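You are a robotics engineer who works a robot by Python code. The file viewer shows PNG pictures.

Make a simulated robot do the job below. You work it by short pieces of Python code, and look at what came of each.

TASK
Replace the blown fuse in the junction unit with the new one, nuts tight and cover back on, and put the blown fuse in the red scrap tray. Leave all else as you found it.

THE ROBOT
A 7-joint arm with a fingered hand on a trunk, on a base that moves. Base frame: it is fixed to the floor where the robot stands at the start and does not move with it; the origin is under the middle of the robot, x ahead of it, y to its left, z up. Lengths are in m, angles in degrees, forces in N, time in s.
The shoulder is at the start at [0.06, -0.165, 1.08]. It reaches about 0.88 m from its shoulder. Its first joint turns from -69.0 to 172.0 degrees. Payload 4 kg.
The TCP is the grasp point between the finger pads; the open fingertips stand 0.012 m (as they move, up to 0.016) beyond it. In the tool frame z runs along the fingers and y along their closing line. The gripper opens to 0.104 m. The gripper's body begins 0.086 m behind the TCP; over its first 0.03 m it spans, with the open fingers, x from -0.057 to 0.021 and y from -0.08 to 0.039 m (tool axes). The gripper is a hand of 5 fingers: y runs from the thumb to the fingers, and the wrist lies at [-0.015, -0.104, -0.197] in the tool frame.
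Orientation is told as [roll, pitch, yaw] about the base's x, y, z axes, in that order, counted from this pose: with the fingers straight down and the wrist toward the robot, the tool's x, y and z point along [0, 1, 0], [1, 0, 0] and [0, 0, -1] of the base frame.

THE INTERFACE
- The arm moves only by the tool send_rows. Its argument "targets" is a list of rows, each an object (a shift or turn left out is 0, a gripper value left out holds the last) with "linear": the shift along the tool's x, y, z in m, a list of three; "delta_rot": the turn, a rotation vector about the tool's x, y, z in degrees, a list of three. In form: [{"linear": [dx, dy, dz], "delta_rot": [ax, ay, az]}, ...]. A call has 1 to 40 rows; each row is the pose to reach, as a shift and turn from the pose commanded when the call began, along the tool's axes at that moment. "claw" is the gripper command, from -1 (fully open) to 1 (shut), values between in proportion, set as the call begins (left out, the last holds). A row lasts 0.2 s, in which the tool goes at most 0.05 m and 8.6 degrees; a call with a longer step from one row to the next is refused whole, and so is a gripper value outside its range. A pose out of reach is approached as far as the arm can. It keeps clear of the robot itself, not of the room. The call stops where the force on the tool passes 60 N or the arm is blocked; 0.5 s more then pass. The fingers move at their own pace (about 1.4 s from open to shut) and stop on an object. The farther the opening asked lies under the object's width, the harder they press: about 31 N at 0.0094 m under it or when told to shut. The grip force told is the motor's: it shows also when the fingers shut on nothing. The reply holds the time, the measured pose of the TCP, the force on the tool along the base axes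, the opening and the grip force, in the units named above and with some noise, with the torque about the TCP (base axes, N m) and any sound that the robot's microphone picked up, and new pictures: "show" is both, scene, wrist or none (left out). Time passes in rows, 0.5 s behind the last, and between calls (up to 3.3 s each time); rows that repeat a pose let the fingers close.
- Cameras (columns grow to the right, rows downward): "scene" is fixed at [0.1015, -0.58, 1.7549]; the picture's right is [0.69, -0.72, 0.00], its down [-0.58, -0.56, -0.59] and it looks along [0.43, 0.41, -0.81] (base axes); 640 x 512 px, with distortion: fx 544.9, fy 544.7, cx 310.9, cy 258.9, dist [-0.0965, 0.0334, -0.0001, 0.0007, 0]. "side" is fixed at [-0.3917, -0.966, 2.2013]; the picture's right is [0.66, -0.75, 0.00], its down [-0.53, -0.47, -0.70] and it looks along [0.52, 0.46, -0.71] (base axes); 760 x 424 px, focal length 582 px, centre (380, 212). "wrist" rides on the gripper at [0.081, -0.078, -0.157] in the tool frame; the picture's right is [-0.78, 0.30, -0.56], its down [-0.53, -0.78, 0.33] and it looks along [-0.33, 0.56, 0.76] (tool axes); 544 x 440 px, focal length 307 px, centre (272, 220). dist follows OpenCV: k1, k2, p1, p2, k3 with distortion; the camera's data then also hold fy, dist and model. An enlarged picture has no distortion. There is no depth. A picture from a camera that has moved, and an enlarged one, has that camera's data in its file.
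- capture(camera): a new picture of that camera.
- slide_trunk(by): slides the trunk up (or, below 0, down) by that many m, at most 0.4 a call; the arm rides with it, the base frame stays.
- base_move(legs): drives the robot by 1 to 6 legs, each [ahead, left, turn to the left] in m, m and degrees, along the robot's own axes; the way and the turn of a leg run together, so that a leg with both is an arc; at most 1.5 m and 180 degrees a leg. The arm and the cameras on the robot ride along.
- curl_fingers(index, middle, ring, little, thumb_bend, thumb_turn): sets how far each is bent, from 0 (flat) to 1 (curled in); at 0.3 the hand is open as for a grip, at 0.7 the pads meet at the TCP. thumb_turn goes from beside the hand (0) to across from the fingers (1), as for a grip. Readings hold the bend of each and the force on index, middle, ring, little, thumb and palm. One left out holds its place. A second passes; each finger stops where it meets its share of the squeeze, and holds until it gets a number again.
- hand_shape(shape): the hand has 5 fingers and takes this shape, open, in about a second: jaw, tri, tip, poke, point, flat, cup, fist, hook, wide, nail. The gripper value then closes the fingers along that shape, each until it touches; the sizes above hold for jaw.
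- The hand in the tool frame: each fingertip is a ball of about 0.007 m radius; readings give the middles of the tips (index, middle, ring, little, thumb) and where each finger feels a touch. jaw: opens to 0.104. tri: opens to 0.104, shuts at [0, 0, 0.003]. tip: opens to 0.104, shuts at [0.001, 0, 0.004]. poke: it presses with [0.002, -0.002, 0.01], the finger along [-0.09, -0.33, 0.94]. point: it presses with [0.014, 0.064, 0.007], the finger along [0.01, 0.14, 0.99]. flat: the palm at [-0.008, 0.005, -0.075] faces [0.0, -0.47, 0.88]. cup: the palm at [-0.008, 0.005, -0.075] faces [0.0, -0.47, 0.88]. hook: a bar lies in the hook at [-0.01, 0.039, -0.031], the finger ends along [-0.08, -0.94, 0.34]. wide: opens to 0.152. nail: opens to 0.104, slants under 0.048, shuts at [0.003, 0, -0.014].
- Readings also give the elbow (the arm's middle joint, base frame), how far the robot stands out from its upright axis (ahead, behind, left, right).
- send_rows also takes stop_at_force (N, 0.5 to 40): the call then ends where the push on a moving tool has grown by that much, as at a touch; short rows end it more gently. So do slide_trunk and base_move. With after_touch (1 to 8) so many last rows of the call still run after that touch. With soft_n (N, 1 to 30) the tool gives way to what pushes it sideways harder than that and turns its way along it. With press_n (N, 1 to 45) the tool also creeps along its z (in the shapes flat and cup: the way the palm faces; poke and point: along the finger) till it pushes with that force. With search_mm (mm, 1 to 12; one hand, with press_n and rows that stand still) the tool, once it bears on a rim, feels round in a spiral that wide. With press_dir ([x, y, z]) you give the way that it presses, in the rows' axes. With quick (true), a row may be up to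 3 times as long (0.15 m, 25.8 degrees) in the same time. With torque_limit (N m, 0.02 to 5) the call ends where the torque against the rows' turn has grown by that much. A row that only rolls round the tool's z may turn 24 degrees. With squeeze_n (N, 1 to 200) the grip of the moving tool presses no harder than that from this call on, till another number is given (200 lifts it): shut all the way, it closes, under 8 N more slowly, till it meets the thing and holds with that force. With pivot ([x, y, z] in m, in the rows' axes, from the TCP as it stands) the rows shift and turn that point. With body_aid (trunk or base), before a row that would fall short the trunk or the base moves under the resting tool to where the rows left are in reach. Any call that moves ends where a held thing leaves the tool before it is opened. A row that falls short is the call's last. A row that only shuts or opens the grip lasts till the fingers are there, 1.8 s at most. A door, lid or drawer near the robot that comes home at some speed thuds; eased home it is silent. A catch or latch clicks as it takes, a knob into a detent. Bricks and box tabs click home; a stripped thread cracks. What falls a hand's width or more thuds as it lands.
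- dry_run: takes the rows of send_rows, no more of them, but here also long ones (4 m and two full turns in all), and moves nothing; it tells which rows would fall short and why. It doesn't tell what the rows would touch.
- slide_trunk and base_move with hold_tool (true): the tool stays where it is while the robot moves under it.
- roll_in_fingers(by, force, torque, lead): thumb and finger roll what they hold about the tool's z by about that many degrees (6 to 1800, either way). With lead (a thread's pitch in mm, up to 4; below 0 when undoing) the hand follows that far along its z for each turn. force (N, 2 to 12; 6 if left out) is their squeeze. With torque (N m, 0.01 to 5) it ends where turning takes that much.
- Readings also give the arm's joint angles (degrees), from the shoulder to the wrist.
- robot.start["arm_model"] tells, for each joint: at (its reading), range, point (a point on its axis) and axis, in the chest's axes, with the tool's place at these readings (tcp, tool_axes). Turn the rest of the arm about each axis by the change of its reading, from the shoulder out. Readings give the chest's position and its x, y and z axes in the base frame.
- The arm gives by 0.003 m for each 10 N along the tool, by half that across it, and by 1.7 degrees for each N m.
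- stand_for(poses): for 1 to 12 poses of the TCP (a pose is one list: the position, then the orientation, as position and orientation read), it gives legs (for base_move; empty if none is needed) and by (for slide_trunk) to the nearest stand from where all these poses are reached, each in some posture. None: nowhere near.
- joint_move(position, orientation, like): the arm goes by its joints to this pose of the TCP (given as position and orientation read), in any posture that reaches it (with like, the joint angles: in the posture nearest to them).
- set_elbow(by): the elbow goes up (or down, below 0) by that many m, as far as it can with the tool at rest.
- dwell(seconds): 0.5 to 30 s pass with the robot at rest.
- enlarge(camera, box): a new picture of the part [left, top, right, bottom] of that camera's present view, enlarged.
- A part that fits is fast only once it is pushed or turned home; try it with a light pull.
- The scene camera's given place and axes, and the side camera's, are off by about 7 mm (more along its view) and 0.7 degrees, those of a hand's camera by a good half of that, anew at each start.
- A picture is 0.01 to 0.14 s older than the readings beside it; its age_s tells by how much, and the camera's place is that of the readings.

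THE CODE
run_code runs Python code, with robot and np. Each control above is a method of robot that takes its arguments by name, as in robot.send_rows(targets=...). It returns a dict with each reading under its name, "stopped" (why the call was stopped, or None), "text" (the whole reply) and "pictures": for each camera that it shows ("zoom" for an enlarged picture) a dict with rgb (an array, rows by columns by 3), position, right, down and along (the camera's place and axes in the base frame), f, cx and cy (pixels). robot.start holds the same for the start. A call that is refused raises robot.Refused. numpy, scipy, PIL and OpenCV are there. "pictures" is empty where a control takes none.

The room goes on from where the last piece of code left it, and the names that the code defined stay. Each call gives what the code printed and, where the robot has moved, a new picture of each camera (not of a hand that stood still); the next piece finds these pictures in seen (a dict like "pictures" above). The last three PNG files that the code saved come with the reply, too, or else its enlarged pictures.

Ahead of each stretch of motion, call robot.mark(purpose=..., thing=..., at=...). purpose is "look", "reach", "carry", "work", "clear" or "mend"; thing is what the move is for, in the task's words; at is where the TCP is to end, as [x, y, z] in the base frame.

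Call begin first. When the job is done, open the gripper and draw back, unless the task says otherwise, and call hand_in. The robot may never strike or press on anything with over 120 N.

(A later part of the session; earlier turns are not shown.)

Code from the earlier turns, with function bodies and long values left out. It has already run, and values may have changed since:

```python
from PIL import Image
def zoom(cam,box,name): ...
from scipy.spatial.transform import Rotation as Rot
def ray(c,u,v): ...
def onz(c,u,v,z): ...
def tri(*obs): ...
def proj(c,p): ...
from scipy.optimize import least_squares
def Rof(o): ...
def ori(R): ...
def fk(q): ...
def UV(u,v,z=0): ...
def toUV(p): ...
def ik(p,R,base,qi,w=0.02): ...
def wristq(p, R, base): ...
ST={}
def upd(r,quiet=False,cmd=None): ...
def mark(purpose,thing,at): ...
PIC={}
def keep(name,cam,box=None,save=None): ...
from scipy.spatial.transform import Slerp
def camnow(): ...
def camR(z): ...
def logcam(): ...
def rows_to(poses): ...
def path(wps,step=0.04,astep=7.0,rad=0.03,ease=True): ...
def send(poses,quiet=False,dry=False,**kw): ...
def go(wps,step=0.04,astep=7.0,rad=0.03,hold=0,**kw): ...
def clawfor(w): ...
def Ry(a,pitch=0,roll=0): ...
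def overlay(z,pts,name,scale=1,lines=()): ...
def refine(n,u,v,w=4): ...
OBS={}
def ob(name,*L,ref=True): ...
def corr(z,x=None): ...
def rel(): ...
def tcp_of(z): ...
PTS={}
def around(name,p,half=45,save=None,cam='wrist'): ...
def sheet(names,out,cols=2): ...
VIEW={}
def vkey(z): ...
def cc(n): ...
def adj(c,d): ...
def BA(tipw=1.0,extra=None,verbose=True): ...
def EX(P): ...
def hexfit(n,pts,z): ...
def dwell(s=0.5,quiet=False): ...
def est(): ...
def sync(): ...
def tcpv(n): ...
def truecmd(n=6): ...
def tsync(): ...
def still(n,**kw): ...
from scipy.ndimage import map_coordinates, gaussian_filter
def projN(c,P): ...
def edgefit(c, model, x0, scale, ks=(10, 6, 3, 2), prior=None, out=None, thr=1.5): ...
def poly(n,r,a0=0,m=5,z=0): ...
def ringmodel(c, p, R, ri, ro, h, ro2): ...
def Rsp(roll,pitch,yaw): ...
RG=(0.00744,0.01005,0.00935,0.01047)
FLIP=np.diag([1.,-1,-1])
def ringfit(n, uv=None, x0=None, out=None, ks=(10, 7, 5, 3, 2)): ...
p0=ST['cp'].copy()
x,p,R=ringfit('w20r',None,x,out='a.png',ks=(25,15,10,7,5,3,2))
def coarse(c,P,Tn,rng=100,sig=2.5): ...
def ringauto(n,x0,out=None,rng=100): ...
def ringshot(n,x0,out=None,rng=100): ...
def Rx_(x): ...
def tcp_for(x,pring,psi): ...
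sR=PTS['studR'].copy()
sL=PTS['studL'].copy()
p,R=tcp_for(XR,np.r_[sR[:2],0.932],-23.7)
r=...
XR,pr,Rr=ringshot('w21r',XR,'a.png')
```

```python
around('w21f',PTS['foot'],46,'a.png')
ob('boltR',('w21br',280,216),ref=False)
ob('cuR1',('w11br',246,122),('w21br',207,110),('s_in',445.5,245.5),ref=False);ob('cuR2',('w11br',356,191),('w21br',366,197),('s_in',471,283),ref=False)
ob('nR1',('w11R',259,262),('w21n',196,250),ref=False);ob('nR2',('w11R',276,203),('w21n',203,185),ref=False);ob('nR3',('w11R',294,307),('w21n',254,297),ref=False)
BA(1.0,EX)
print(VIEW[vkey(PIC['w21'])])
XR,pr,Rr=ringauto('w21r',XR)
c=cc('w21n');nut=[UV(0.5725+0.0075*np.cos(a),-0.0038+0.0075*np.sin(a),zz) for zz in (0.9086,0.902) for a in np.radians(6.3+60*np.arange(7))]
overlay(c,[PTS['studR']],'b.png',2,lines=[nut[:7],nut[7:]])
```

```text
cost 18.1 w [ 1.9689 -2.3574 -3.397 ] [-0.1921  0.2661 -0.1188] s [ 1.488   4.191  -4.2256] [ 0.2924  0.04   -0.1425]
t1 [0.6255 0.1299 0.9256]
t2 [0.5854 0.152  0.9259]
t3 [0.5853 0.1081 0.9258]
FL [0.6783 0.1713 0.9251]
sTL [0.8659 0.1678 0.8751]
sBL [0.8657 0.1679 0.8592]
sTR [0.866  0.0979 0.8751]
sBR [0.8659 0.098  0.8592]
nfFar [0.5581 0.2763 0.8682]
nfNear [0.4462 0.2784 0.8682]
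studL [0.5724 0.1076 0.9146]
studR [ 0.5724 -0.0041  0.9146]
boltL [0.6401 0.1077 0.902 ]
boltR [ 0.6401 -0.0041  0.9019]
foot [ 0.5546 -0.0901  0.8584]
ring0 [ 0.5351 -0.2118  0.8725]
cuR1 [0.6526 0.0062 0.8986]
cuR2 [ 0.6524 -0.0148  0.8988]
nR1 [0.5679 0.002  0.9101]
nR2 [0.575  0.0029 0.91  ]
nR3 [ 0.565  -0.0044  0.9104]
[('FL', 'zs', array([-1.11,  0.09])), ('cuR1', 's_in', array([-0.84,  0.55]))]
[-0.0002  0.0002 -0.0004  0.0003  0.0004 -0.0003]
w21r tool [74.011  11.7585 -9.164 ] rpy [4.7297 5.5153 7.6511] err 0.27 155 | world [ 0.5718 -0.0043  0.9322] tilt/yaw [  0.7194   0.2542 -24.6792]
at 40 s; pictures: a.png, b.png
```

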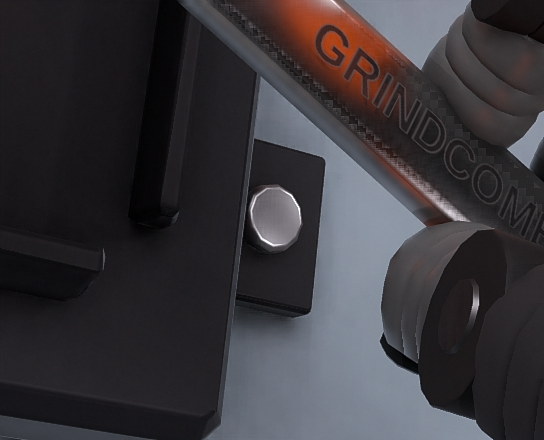

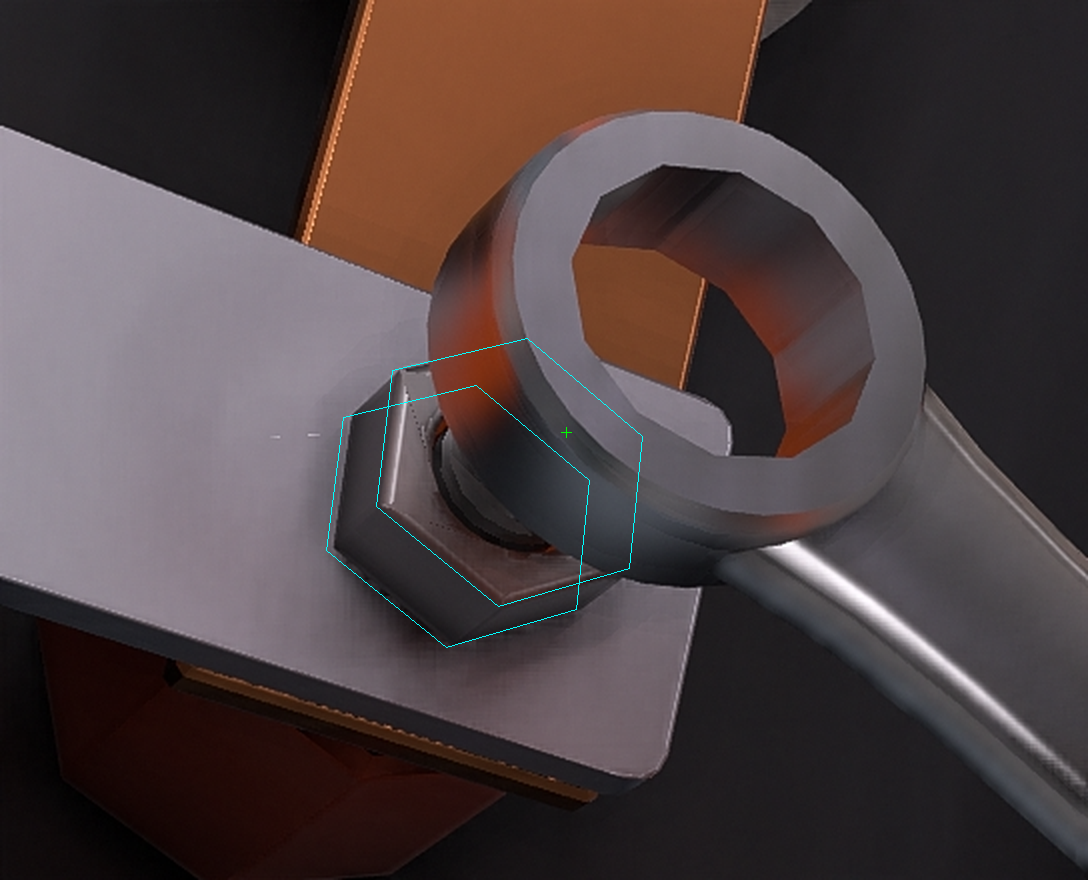

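```python
ob('foot',('w21f',276,216),ref=False)
def ring_target(pr,Rr,pt,psi,tilt=1.0):
    # commanded pose that takes the ring from (pr,Rr) to (pt, level, psi)
    w=Rot.from_matrix(Rsp(0,0,psi)@Rr.T).as_rotvec();w[:2]*=tilt;D=Rot.from_rotvec(w).as_matrix()
    return np.array(pt)+D@(ST['cp']-pr),D@ST['cR']
sR=PTS['studR'].copy();sL=PTS['studL'].copy()
p,R=ring_target(pr,Rr,np.r_[sR[:2],0.9205],-23.7,0.7)
r=go([(p,R)],step=0.005,hold=1)
keep('w22','wrist')
XR,pr,Rr=ringshot('w22r',XR,'a.png',rng=40)
around('w22br',PTS['boltR'],46);around('w22f',PTS['foot'],46);around('w22n',sR,46)
sheet(['w22n','w22br','w22f'],'b.png')
```

```text
t 41.5 p [ 0.5029 -0.2136  0.9188] uv [ 0.5417 -0.0714  0.9188] o [-6.1, -4.2, -32.0] F [-0.2, 0.1, -1.3] T [0.04, 0.01, 0.0] w 0.0064 ff 30.9 stop None
    finger forces: [16.8, 9.1, 2.2, 0.0, 27.0, 0.0] | touch: [[0.0045, 0.0057, 0.0037], [-0.0105, 0.0051, 0.0037], [-0.0283, 0.0019, 0.005], -, [-0.0006, -0.0069, 0.0016]] | joint angles: [96.9, 77.3, -91.3, 129.4, 54.0, -83.5, 68.3] | joints allow a turn about the tool's z of: [110.0, -230.0]
w22r tool [ 73.6716  11.3318 -10.3708] rpy [4.6218 6.2965 7.4151] err 0.33 150 | world [ 0.5727 -0.0042  0.9233] tilt/yaw [ -0.2345  -0.6747 -23.7415]
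at 41 s; pictures: scene, wrist, side, a.png, b.png
```

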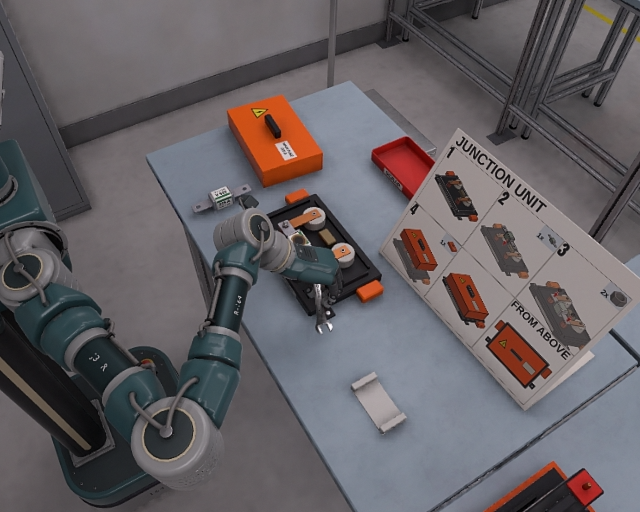

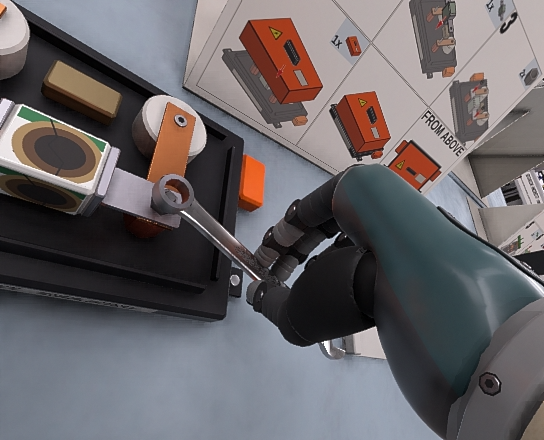

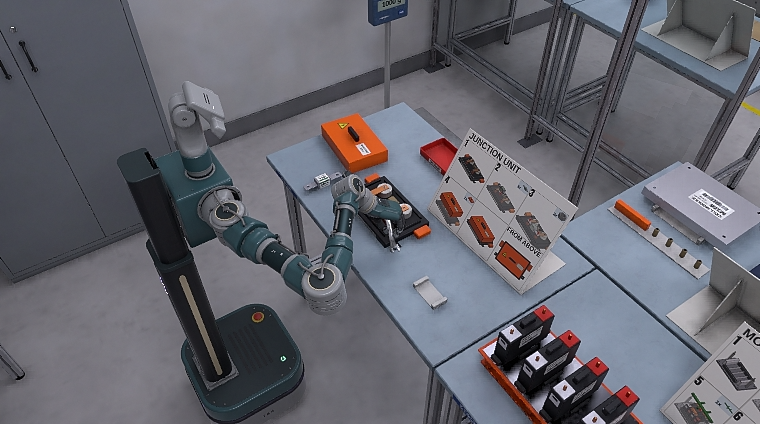

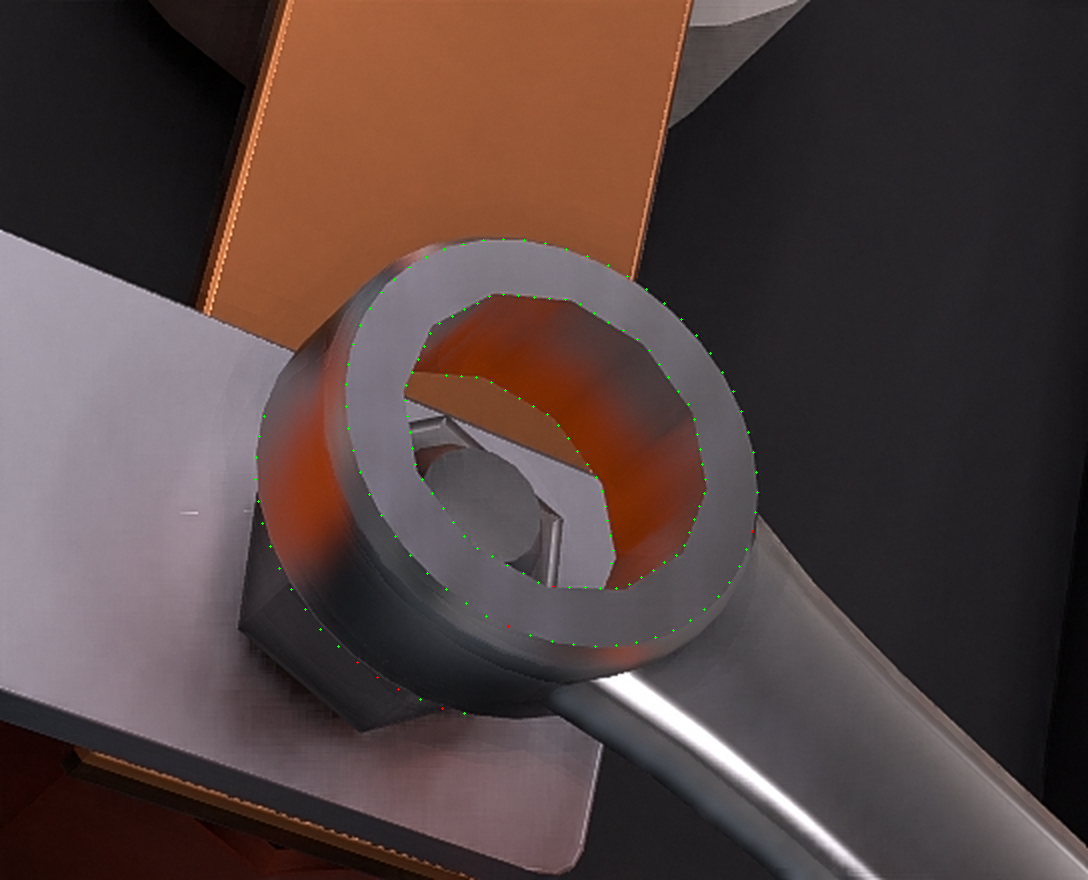

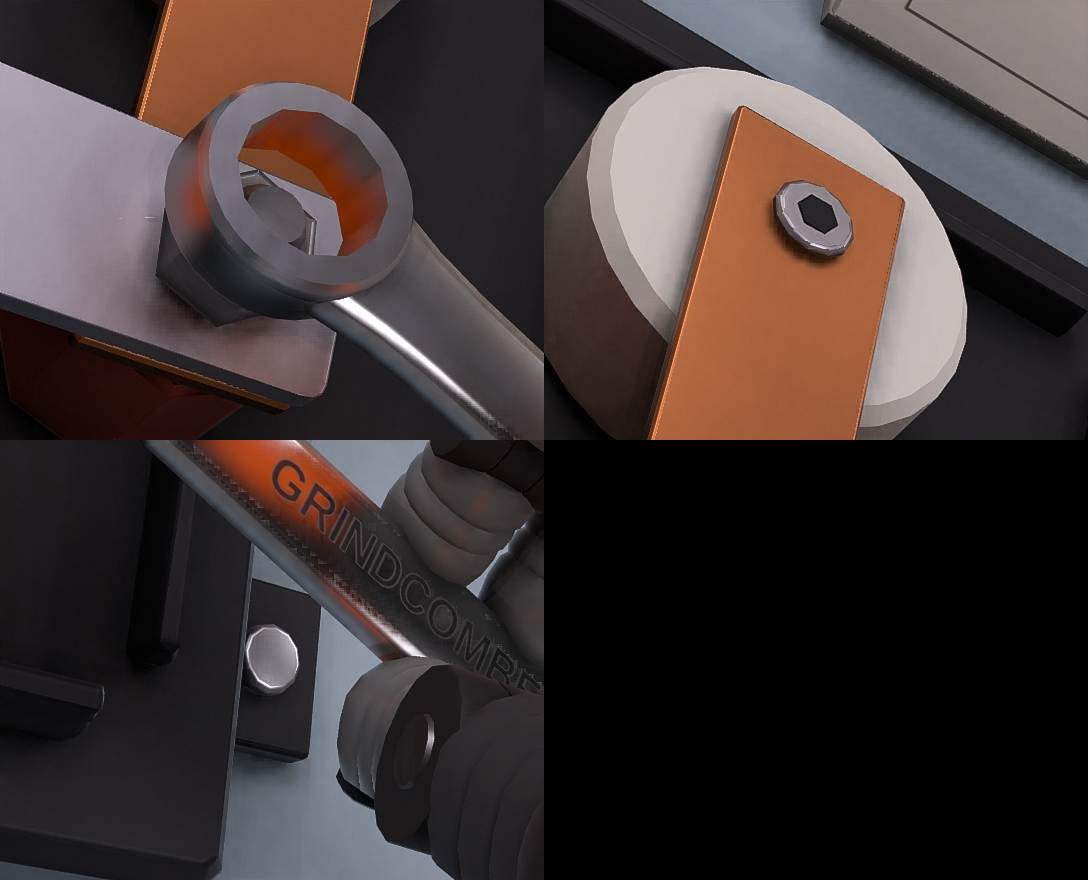

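```python
def pnp(obs,add=True,sig=1.0):
    key=vkey(PIC[obs[0][1]]);cs={n:corr(PIC[n]) for _,n,_ in obs}
    def f(d):
        return np.r_[np.ravel([(proj(adj(cs[n],d),PTS[k])-uv)/1.2 for k,n,uv in obs]),d/(np.r_[[0.0008]*3,[0.0018]*3]*sig)]
    s=least_squares(f,np.zeros(6),x_scale=0.001,loss='soft_l1');VIEW[key]=s.x
    print('pnp',s.x[:3]*1000,np.degrees(s.x[3:]),'res',np.round(s.fun[:-6]*1.2,1))
    if add:
        for k,n,uv in obs: OBS.setdefault(k,{})[n]=uv
pnp([('boltR','w22br',(274,214)),('cuR1','w22br',(197,106)),('cuR2','w22br',(360,199)),('foot','w22f',(273,218)),('studR','w22n',(274,214))])
XR,pr,Rr=ringauto('w22r',XR,rng=10)
overlay(cc('w22n'),[PTS['studR']],'b.png',2,lines=[nut[:7],nut[7:]])
```

```text
pnp [-0.2389 -0.2458 -0.6251] [0.0552 0.016  0.0043] res [-0.5 -0.4  1.3 -0.  -1.2  0.3 -0.4 -0.   0.6  0.2]
w22r tool [ 73.6752  11.3267 -10.3748] rpy [4.626  6.3    7.4091] err 0.35 150 | world [ 0.5725 -0.0044  0.9226] tilt/yaw [ -0.1823  -0.7103 -23.7315]
at 41 s; pictures: b.png
```

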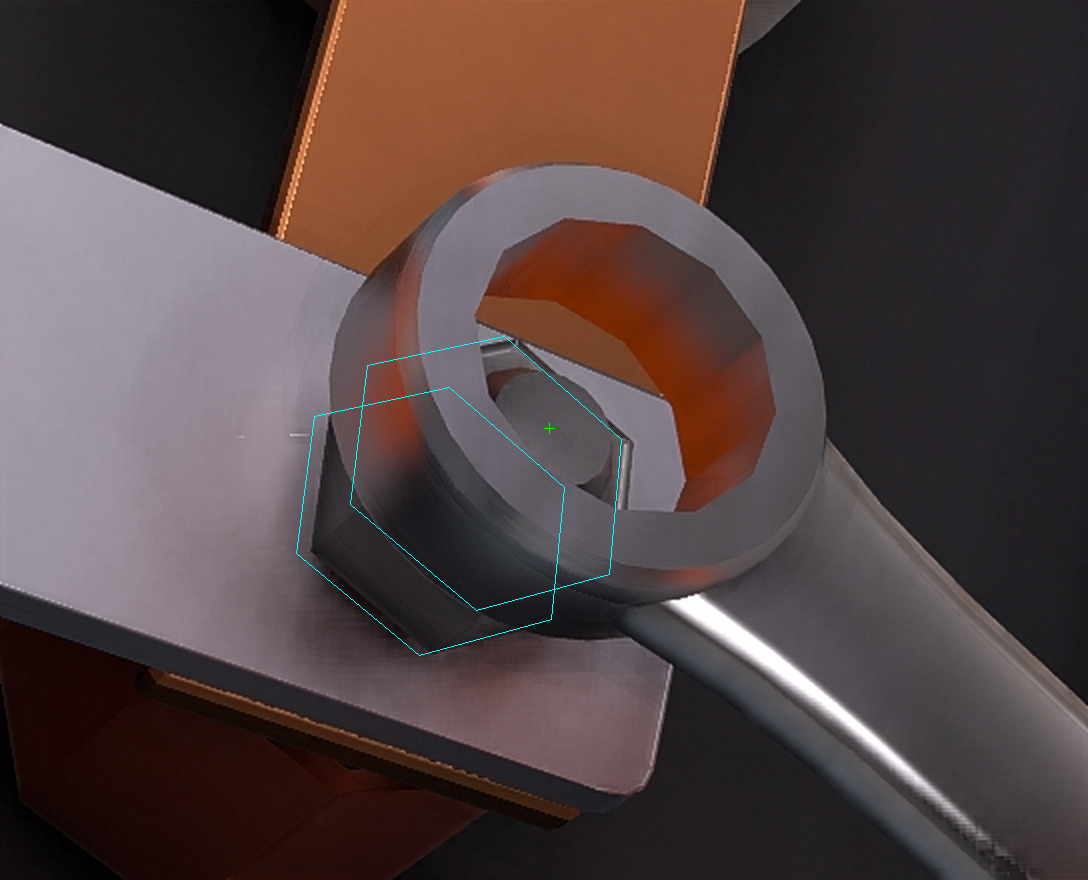

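```python
p,R=ring_target(pr,Rr,np.r_[sR[:2],0.9108],-23.7,0.0)
r=go([(p,R)],step=0.002,stop_at_force=2.0)
keep('w23','wrist')
XR,pr,Rr=ringshot('w23r',XR,'a.png',rng=60)
print(r['fingertips'])
```

```text
t 43.3 p [ 0.5019 -0.2138  0.907 ] uv [ 0.5408 -0.0719  0.907 ] o [-6.1, -4.2, -32.0] F [0.6, -0.8, -0.4] T [0.03, -0.01, -0.01] w 0.0064 ff 30.7 stop None
    finger forces: [17.3, 9.0, 1.0, 0.0, 26.8, 0.1] | touch: [[0.0045, 0.0077, 0.0047], [-0.0099, 0.0065, 0.0038], [-0.0285, 0.0028, 0.0059], -, [0.0, -0.0062, 0.0023]] | joint angles: [95.2, 77.4, -92.1, 129.5, 51.9, -82.2, 69.4] | joints allow a turn about the tool's z of: [100.0, -230.0]
w23r tool [ 73.1253  10.7254 -13.6247] rpy [5.6354 7.8431 7.6719] err 0.17 140 | world [ 0.5724 -0.0042  0.9134] tilt/yaw [  0.6302  -2.3482 -24.0032]
[[0.0054, 0.0113, 0.0042], [-0.0101, 0.0097, 0.0045], [-0.0272, 0.0054, -0.0012], [-0.0432, 0.0075, -0.012], [0.0004, -0.0113, 0.0022]]
at 43 s; pictures: scene, wrist, side, a.png
```

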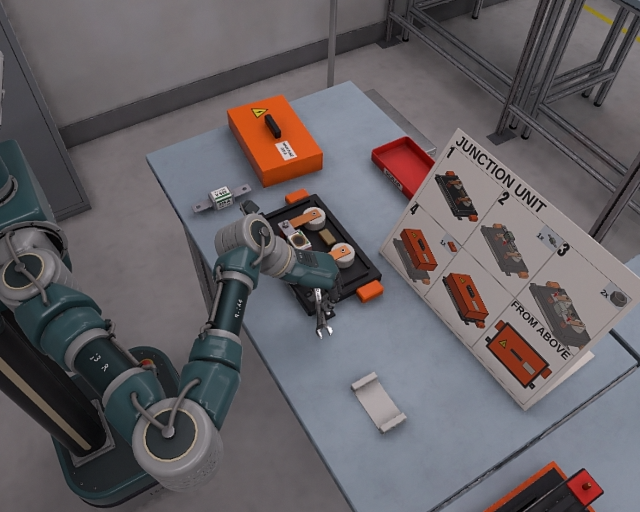

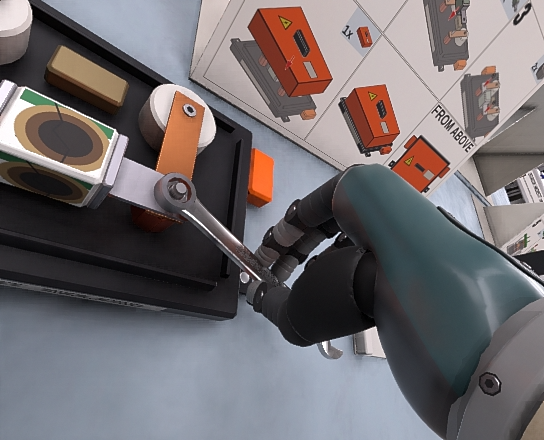

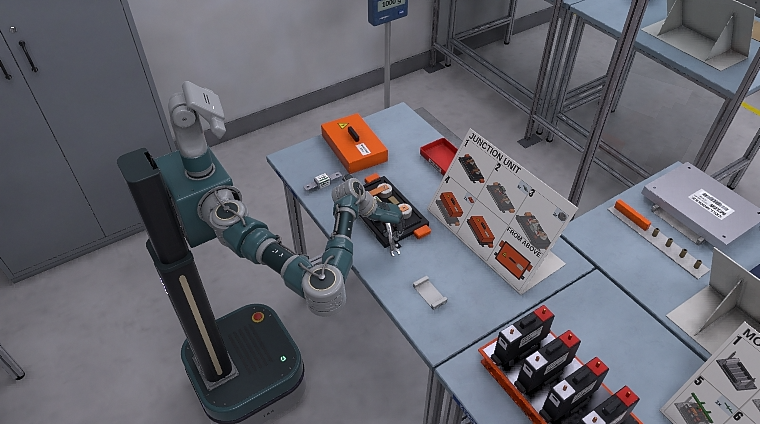

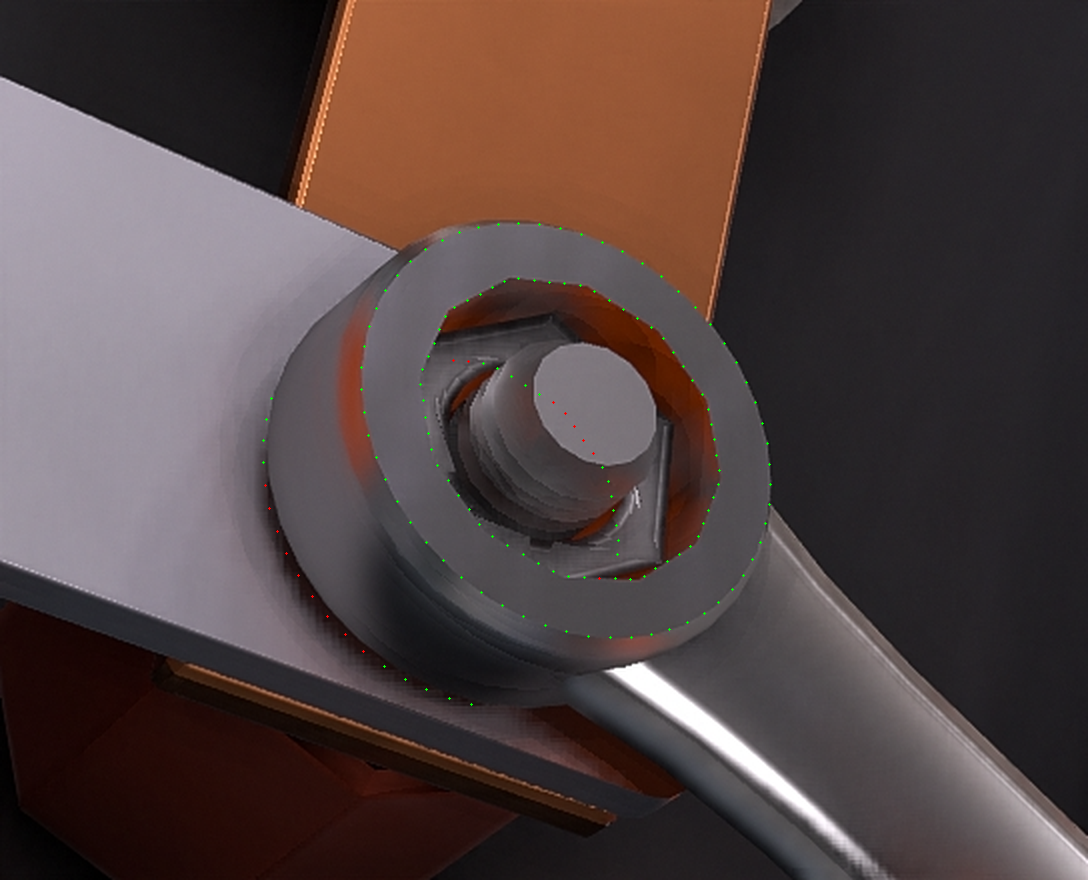

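```python
def turn_about(c,angs,dz=0):
    out=[]
    for i,a in enumerate(angs):
        D=Rot.from_euler('z',a,degrees=True).as_matrix();out.append((c+D@(ST['cp']-c)+[0,0,dz*(i+1)/len(angs)],D@ST['cR']))
    return out
def nutT(c,r=None):
    r=r or ST['r'];F=np.array(r['wrist_force']);T=np.array(r['torque']);return np.cross(np.array(r['position'])-c,F)+T
mark('work','right nut',turn_about(sR,[35])[0][0])
r=send(turn_about(sR,[1,2,3,4,5,6]),stop_at_force=22)
print('nut torque',nutT(sR),r['fingertips'])
XR,pr,Rr=ringshot('w24r',XR,'a.png',rng=60)
```

```text
t 45.1 p [ 0.5083 -0.2201  0.9078] uv [ 0.5486 -0.0763  0.9078] o [-6.0, -4.0, -25.7] F [-0.5, -1.2, 0.1] T [0.02, -0.02, -0.05] w 0.0064 ff 30.6 stop None
    finger forces: [17.3, 8.8, 1.4, 0.0, 27.0, 0.1] | touch: [[0.0045, 0.0074, 0.0041], [-0.0103, 0.0053, 0.0038], [-0.0289, 0.0023, 0.0063], -, [-0.001, -0.0078, 0.0018]] | joint angles: [94.9, 79.0, -91.6, 127.8, 53.8, -76.5, 61.5] | joints allow a turn about the tool's z of: [110.0, -220.0]
nut torque [ 0.0055 -0.0124 -0.0309] [[0.0054, 0.0113, 0.0042], [-0.0101, 0.0097, 0.0045], [-0.0272, 0.0054, -0.0012], [-0.0432, 0.0075, -0.012], [0.0004, -0.0113, 0.0022]]
w24r tool [ 73.0818  10.9052 -13.0455] rpy [5.9164 7.3381 7.9233] err 0.19 143 | world [ 0.572  -0.004   0.9133] tilt/yaw [  1.112   -1.7893 -17.9481]
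at 45 s; pictures: scene, wrist, side, a.png
```

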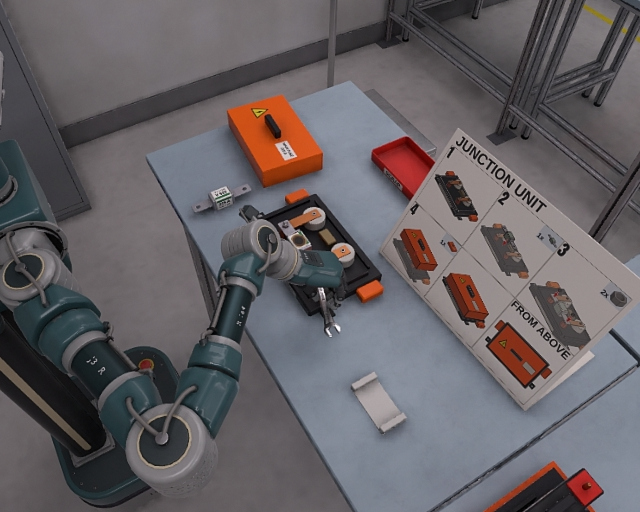

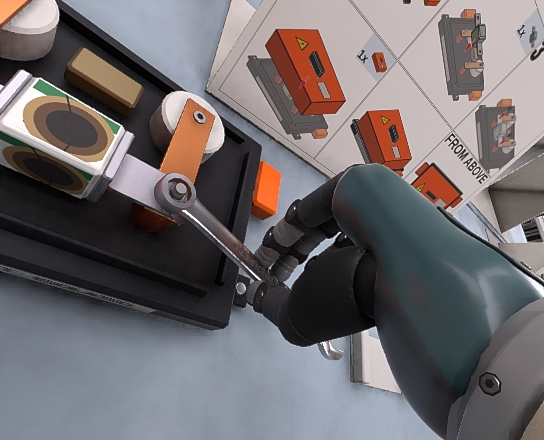

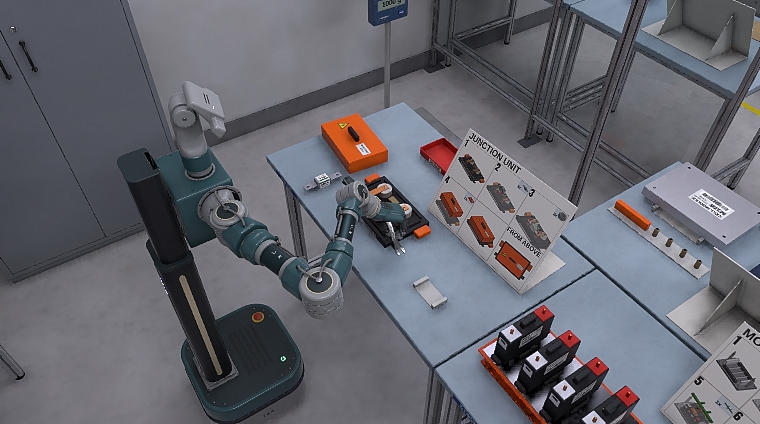

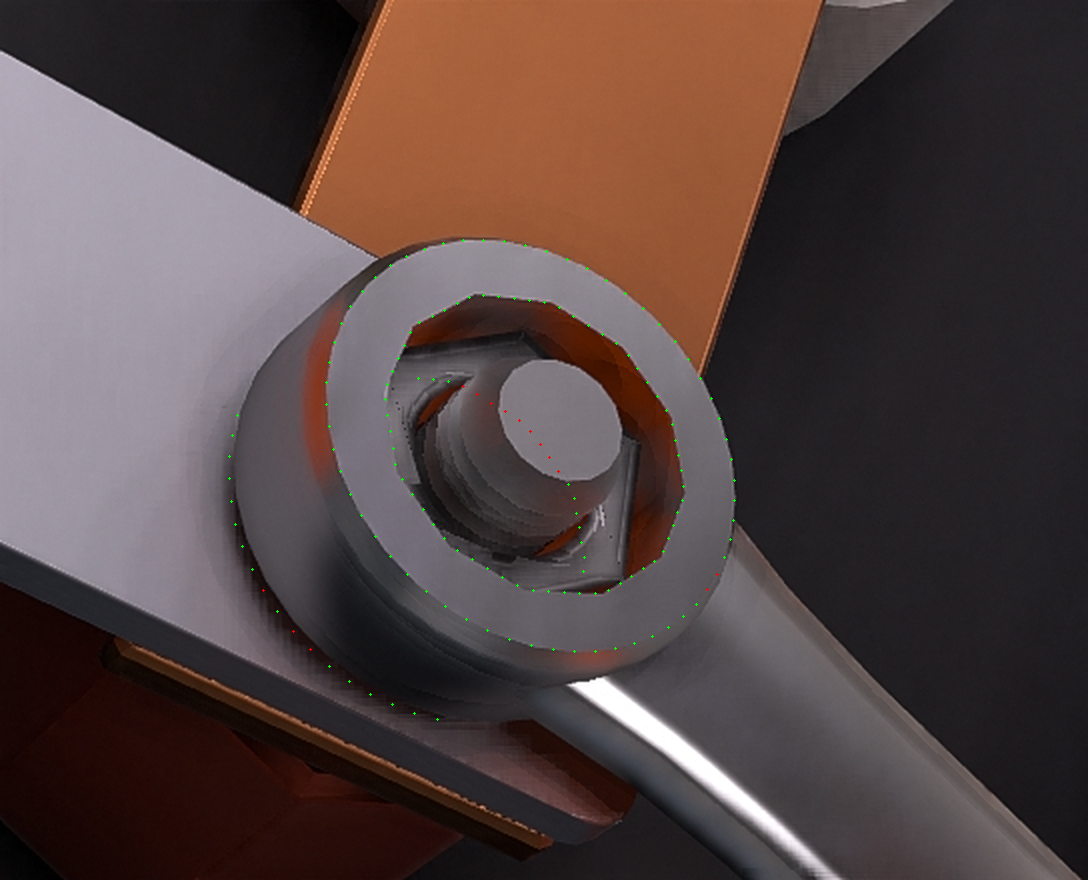

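```python
r=send(turn_about(sR,[1,2,3,4,5,6,7,8]),stop_at_force=22)
print('nut torque',nutT(sR),r['fingertips'])
XR,pr,Rr=ringshot('w25r',XR,'a.png',rng=90)
```

```text
t 47.1 p [ 0.5181 -0.2253  0.9071] uv [ 0.5595 -0.0786  0.9071] o [-5.9, -4.1, -17.9] F [0.2, -3.6, -1.3] T [-0.01, -0.03, -0.11] w 0.0052 ff 31.3 stop None
    finger forces: [19.3, 8.3, 1.2, 0.0, 27.2, 0.0] | touch: [[0.0072, 0.0069, 0.0045], [-0.0104, 0.0048, 0.0038], [-0.0298, 0.0023, 0.0058], -, [-0.0008, -0.007, 0.0035]] | joint angles: [94.4, 80.5, -91.0, 125.2, 57.0, -69.4, 51.6] | joints allow a turn about the tool's z of: [120.0, -210.0]
nut torque [ 0.0519 -0.0736  0.0204] [[0.0075, 0.0108, 0.0035], [-0.0101, 0.0097, 0.0045], [-0.0272, 0.0054, -0.0012], [-0.0432, 0.0075, -0.012], [-0.0003, -0.0123, 0.0012]]
w25r tool [ 73.5963  10.3714 -12.5002] rpy [6.1051 7.3619 7.384 ] err 0.18 141 | world [ 0.5714 -0.0038  0.9129] tilt/yaw [ 1.2092 -1.9207 -9.6042]
at 47 s; pictures: scene, wrist, side, a.png
```

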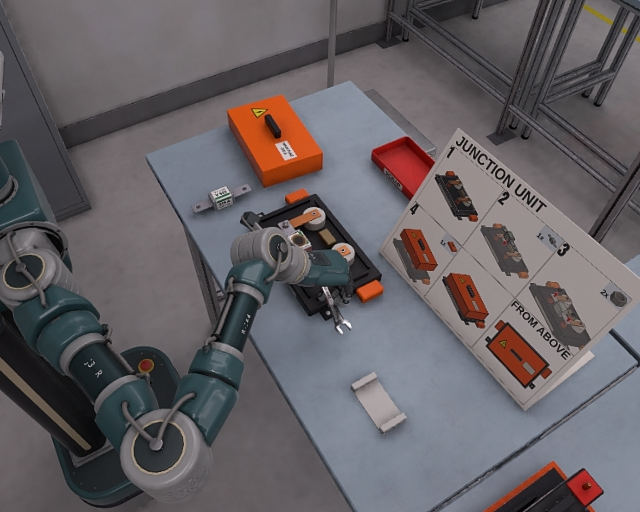

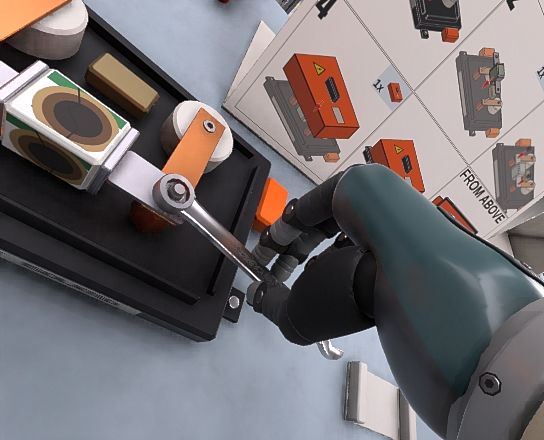

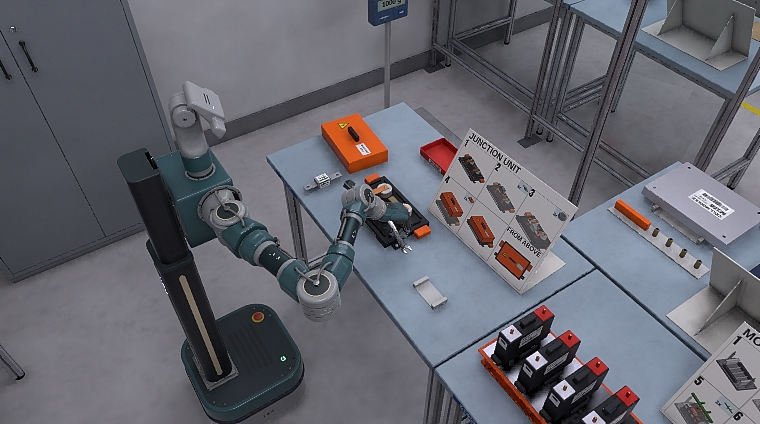

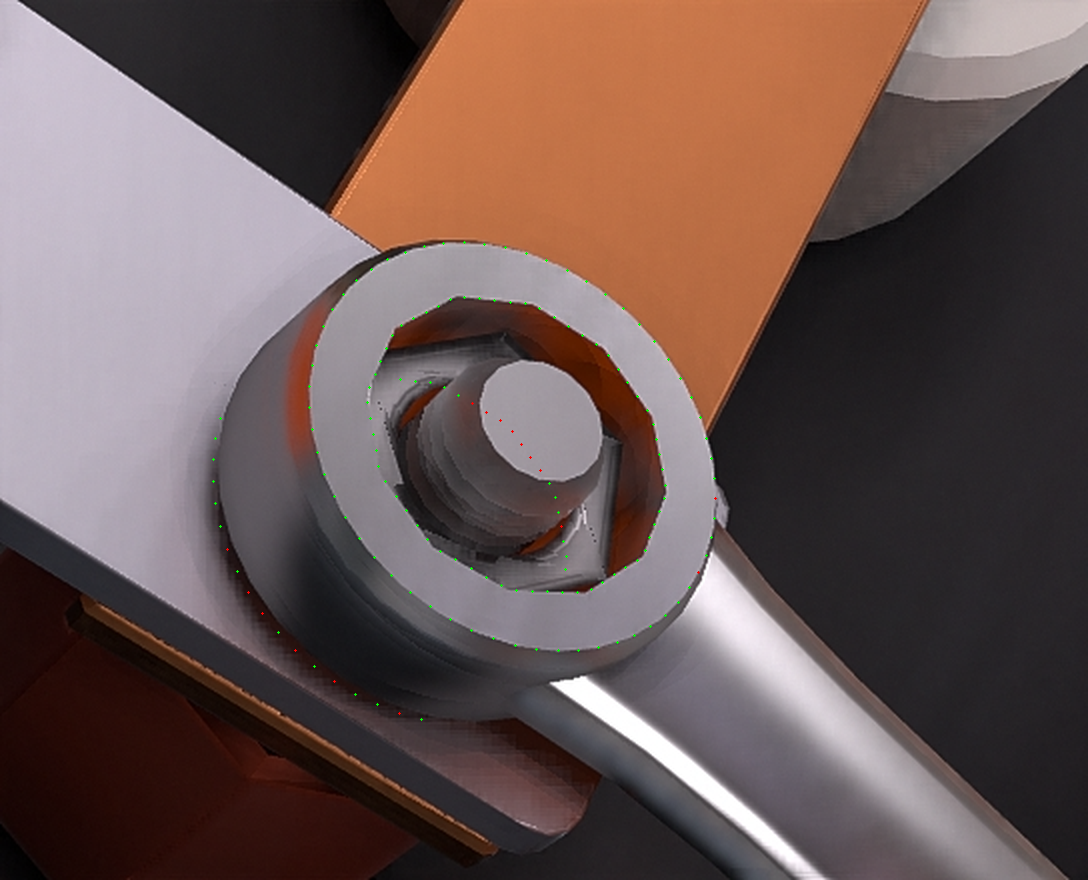

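```python
cR_=sR+UV(0.0003,0.0,0)
r=send(turn_about(cR_,list(np.arange(1,11)*2.5)),stop_at_force=3.5)
print('nut torque',nutT(sR),r['fingertips'])
XR,pr,Rr=ringshot('w26r',XR,'a.png',rng=90)
```

```text
t 49.6 p [ 0.5505 -0.2316  0.9082] uv [ 0.5924 -0.0761  0.9082] o [-6.1, -4.5, 7.0] F [0.6, -2.9, 0.0] T [0.0, 0.0, -0.08] w 0.0048 ff 31.0 stop None
    finger forces: [18.9, 7.5, 1.8, 0.0, 27.7, 0.0] | touch: [[0.007, 0.007, 0.0046], [-0.0106, 0.0041, 0.0044], [-0.0287, 0.0022, 0.0064], -, [-0.0001, -0.0078, 0.0032]] | joint angles: [92.7, 80.2, -89.6, 113.9, 75.8, -53.2, 14.6] | joints allow a turn about the tool's z of: [150.0, -180.0]
nut torque [-0.0186 -0.0038 -0.0351] [[0.006, 0.0104, 0.0035], [-0.0103, 0.0095, 0.0033], [-0.0272, 0.0054, -0.0012], [-0.0432, 0.0075, -0.012], [-0.0003, -0.0123, 0.0012]]
w26r tool [ 73.6413   9.5502 -12.6073] rpy [5.6467 7.627  7.0948] err 0.21 136 | world [ 0.5711 -0.0041  0.913 ] tilt/yaw [ 0.3023 -2.2024 15.6749]
at 50 s; pictures: scene, wrist, side, a.png
```

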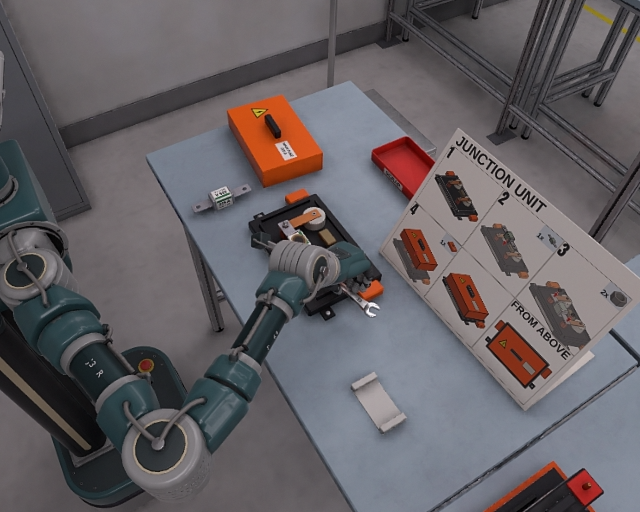

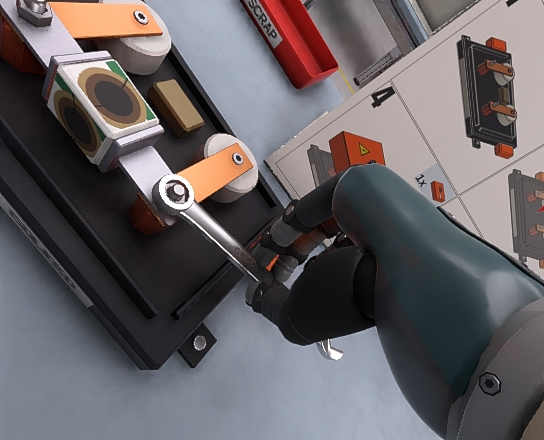

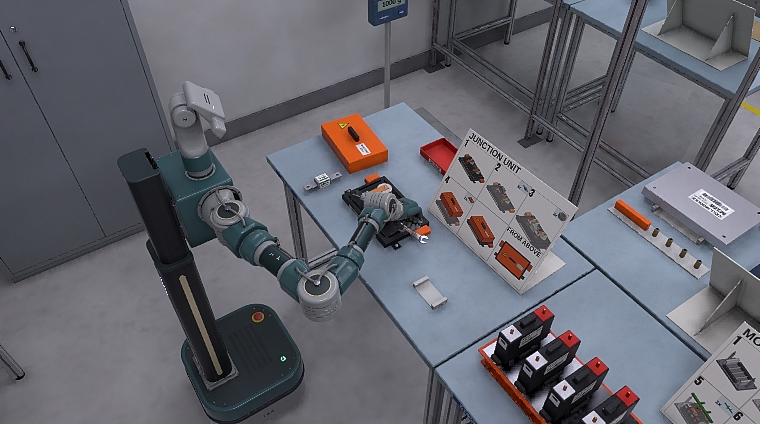

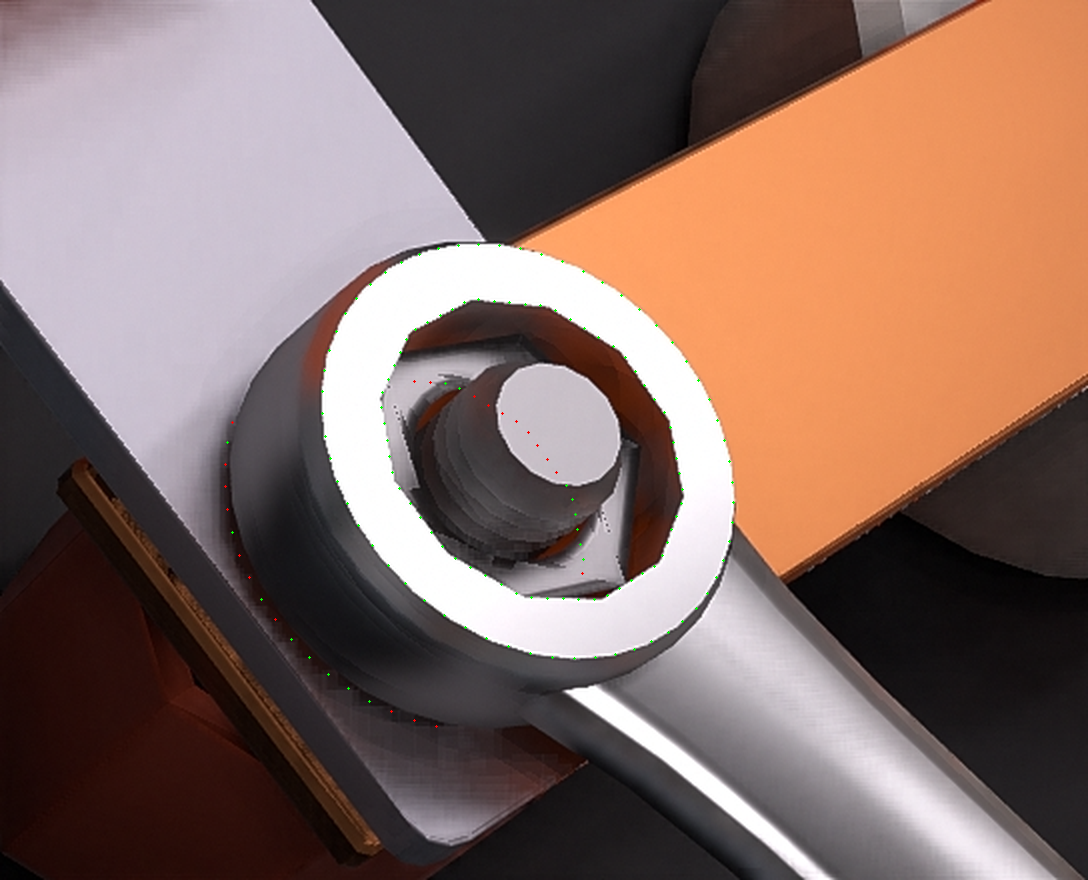

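```python
keep('w26','wrist')
around('w26br',PTS['boltR'],46);around('w26f',PTS['foot'],46);around('w26bl',PTS['boltL'],46);around('w26L',PTS['studL'],46);around('w26t',(PTS['sTL']+PTS['sBR'])/2,46)
sheet(['w26br','w26f','w26bl','w26t'],'a.png');Image.fromarray(PIC['w26r']['rgb']).save('b.png')
for k,n in [('boltR','w26br'),('cuR1','w26br'),('cuR2','w26br'),('foot','w26f'),('boltL','w26bl'),('studR','w26r'),('sTR','w26t'),('sBR','w26t')]: print(k,proj(cc(n),PTS[k]))
```

```text
boltR [273.0204 219.6787]
cuR1 [266.7017 131.7555]
cuR2 [360.9159 269.0054]
foot [273.8148 218.5683]
boltL [273.1392 101.7264]
studR [286.6109 211.5561]
sTR [387.554  240.6031]
sBR [337.1795 293.05  ]
at 50 s; pictures: a.png, b.png
```

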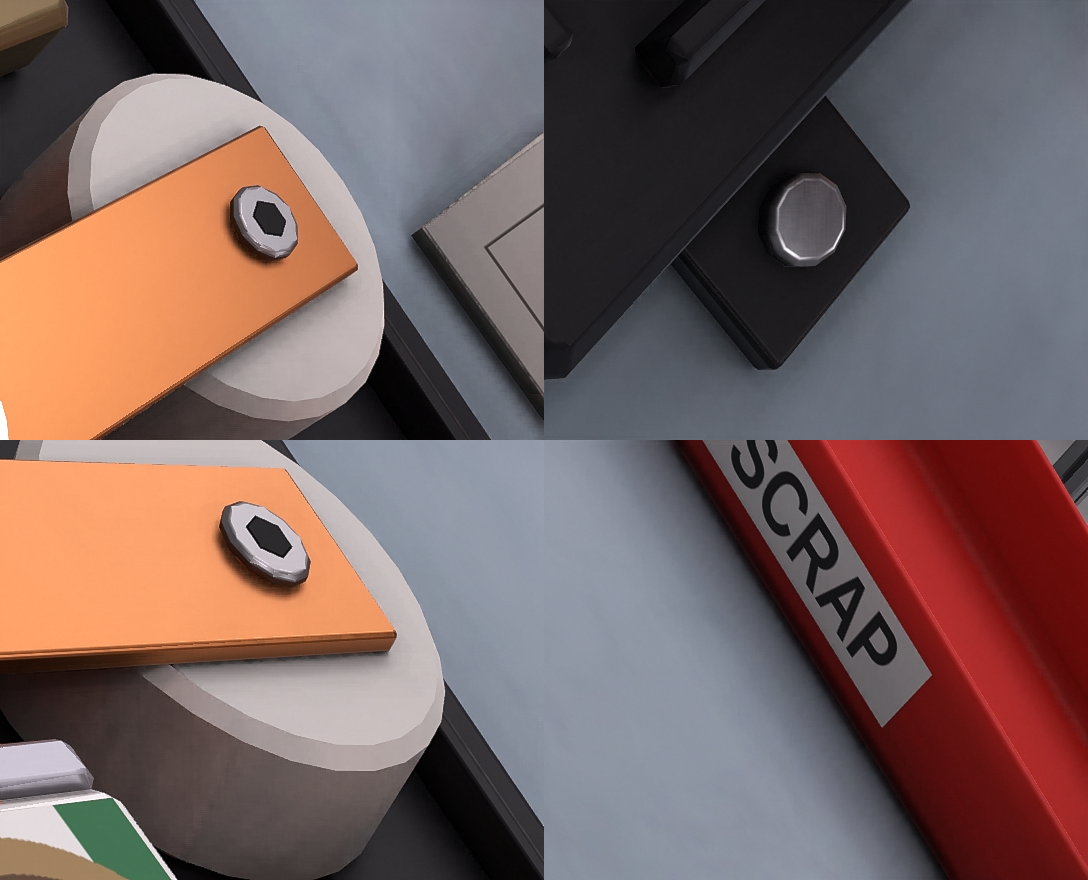

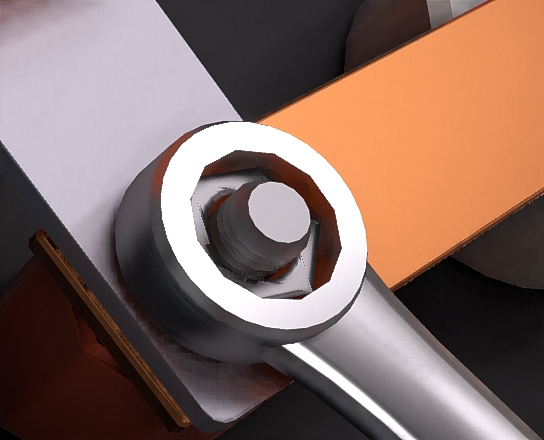

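```python
for k,n,uv in [('boltR','w26br',(269,217)),('cuR1','w26br',(263,126)),('cuR2','w26br',(357,266)),('foot','w26f',(266,218)),('boltL','w26bl',(269,97)),('studR','w26r',(279.5,212.5)),('sTR','w26t',(388,234)),('sBR','w26t',(340,287))]: OBS[k][n]=uv
OBS['cuR1'].pop('s_in')
BA(1.0,EX)
sR=PTS['studR'].copy();sL=PTS['studL'].copy()
XR,pr,Rr=ringauto('w26r',XR,rng=10)
tsync()
XF=XR.copy();XF[2]+=0.001;XF[4]-=0.7
p,R=tcp_for(XF,np.r_[sL[:2],0.932],-83.7);print(toUV(p),ori(R))
up=ST['cp']+[0,0,0.03]
pm,Rm=tcp_for(XF,UV(0.565,0.05,0.95),-35)
WP=[(up,ST['cR']),(pm,Rm),(p+[0,0,0.012],R),(p,R)]
send(path(WP,step=0.03,rad=0.015),dry=True)
```

```text
cost 23.4 w [ 2.2495 -2.4495 -3.2165] [-0.227   0.2088 -0.1475] s [ 2.0714  5.574  -3.8191] [ 0.3567  0.0182 -0.1571]
t1 [0.6256 0.1297 0.9256]
t2 [0.5855 0.1518 0.9258]
t3 [0.5855 0.1079 0.9258]
FL [0.6784 0.1712 0.9251]
sTL [0.866  0.1678 0.8751]
sBL [0.8658 0.1679 0.8591]
sTR [0.866  0.098  0.8751]
sBR [0.8659 0.0979 0.8593]
nfFar [0.5582 0.2761 0.8683]
nfNear [0.4463 0.2781 0.8682]
studL [0.5726 0.1077 0.914 ]
studR [ 0.5726 -0.0041  0.914 ]
boltL [0.6403 0.1077 0.9016]
boltR [ 0.6402 -0.004   0.9016]
foot [ 0.5547 -0.0901  0.8576]
ring0 [ 0.5353 -0.212   0.8723]
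cuR1 [0.6521 0.0065 0.8989]
cuR2 [ 0.6524 -0.0148  0.8986]
nR1 [0.5681 0.0019 0.9094]
nR2 [0.5752 0.0028 0.9093]
nR3 [ 0.5652 -0.0045  0.9097]
[('FL', 'zs', array([-1.05,  0.01])), ('tip', 'w2d', array([-0.41, -0.52]))]
w26r tool [ 73.497    9.5982 -12.5983] rpy [5.7693 7.5845 7.1128] err 0.24 139 | world [ 0.5716 -0.0045  0.9128] tilt/yaw [ 0.5363 -2.1308 15.6172]
[0.4981 0.0996 0.9293] [ -7.5427  -4.8751 -92.113 ]
17 rows every row is in reach
fingertips at the last pose, as now bent (base frame): [[0.51, -0.049, 0.928], [0.494, -0.047, 0.931], [0.478, -0.042, 0.938], [0.463, -0.042, 0.951], [0.504, -0.026, 0.93]]
at 50 s; pictures: scene, wrist, side
```

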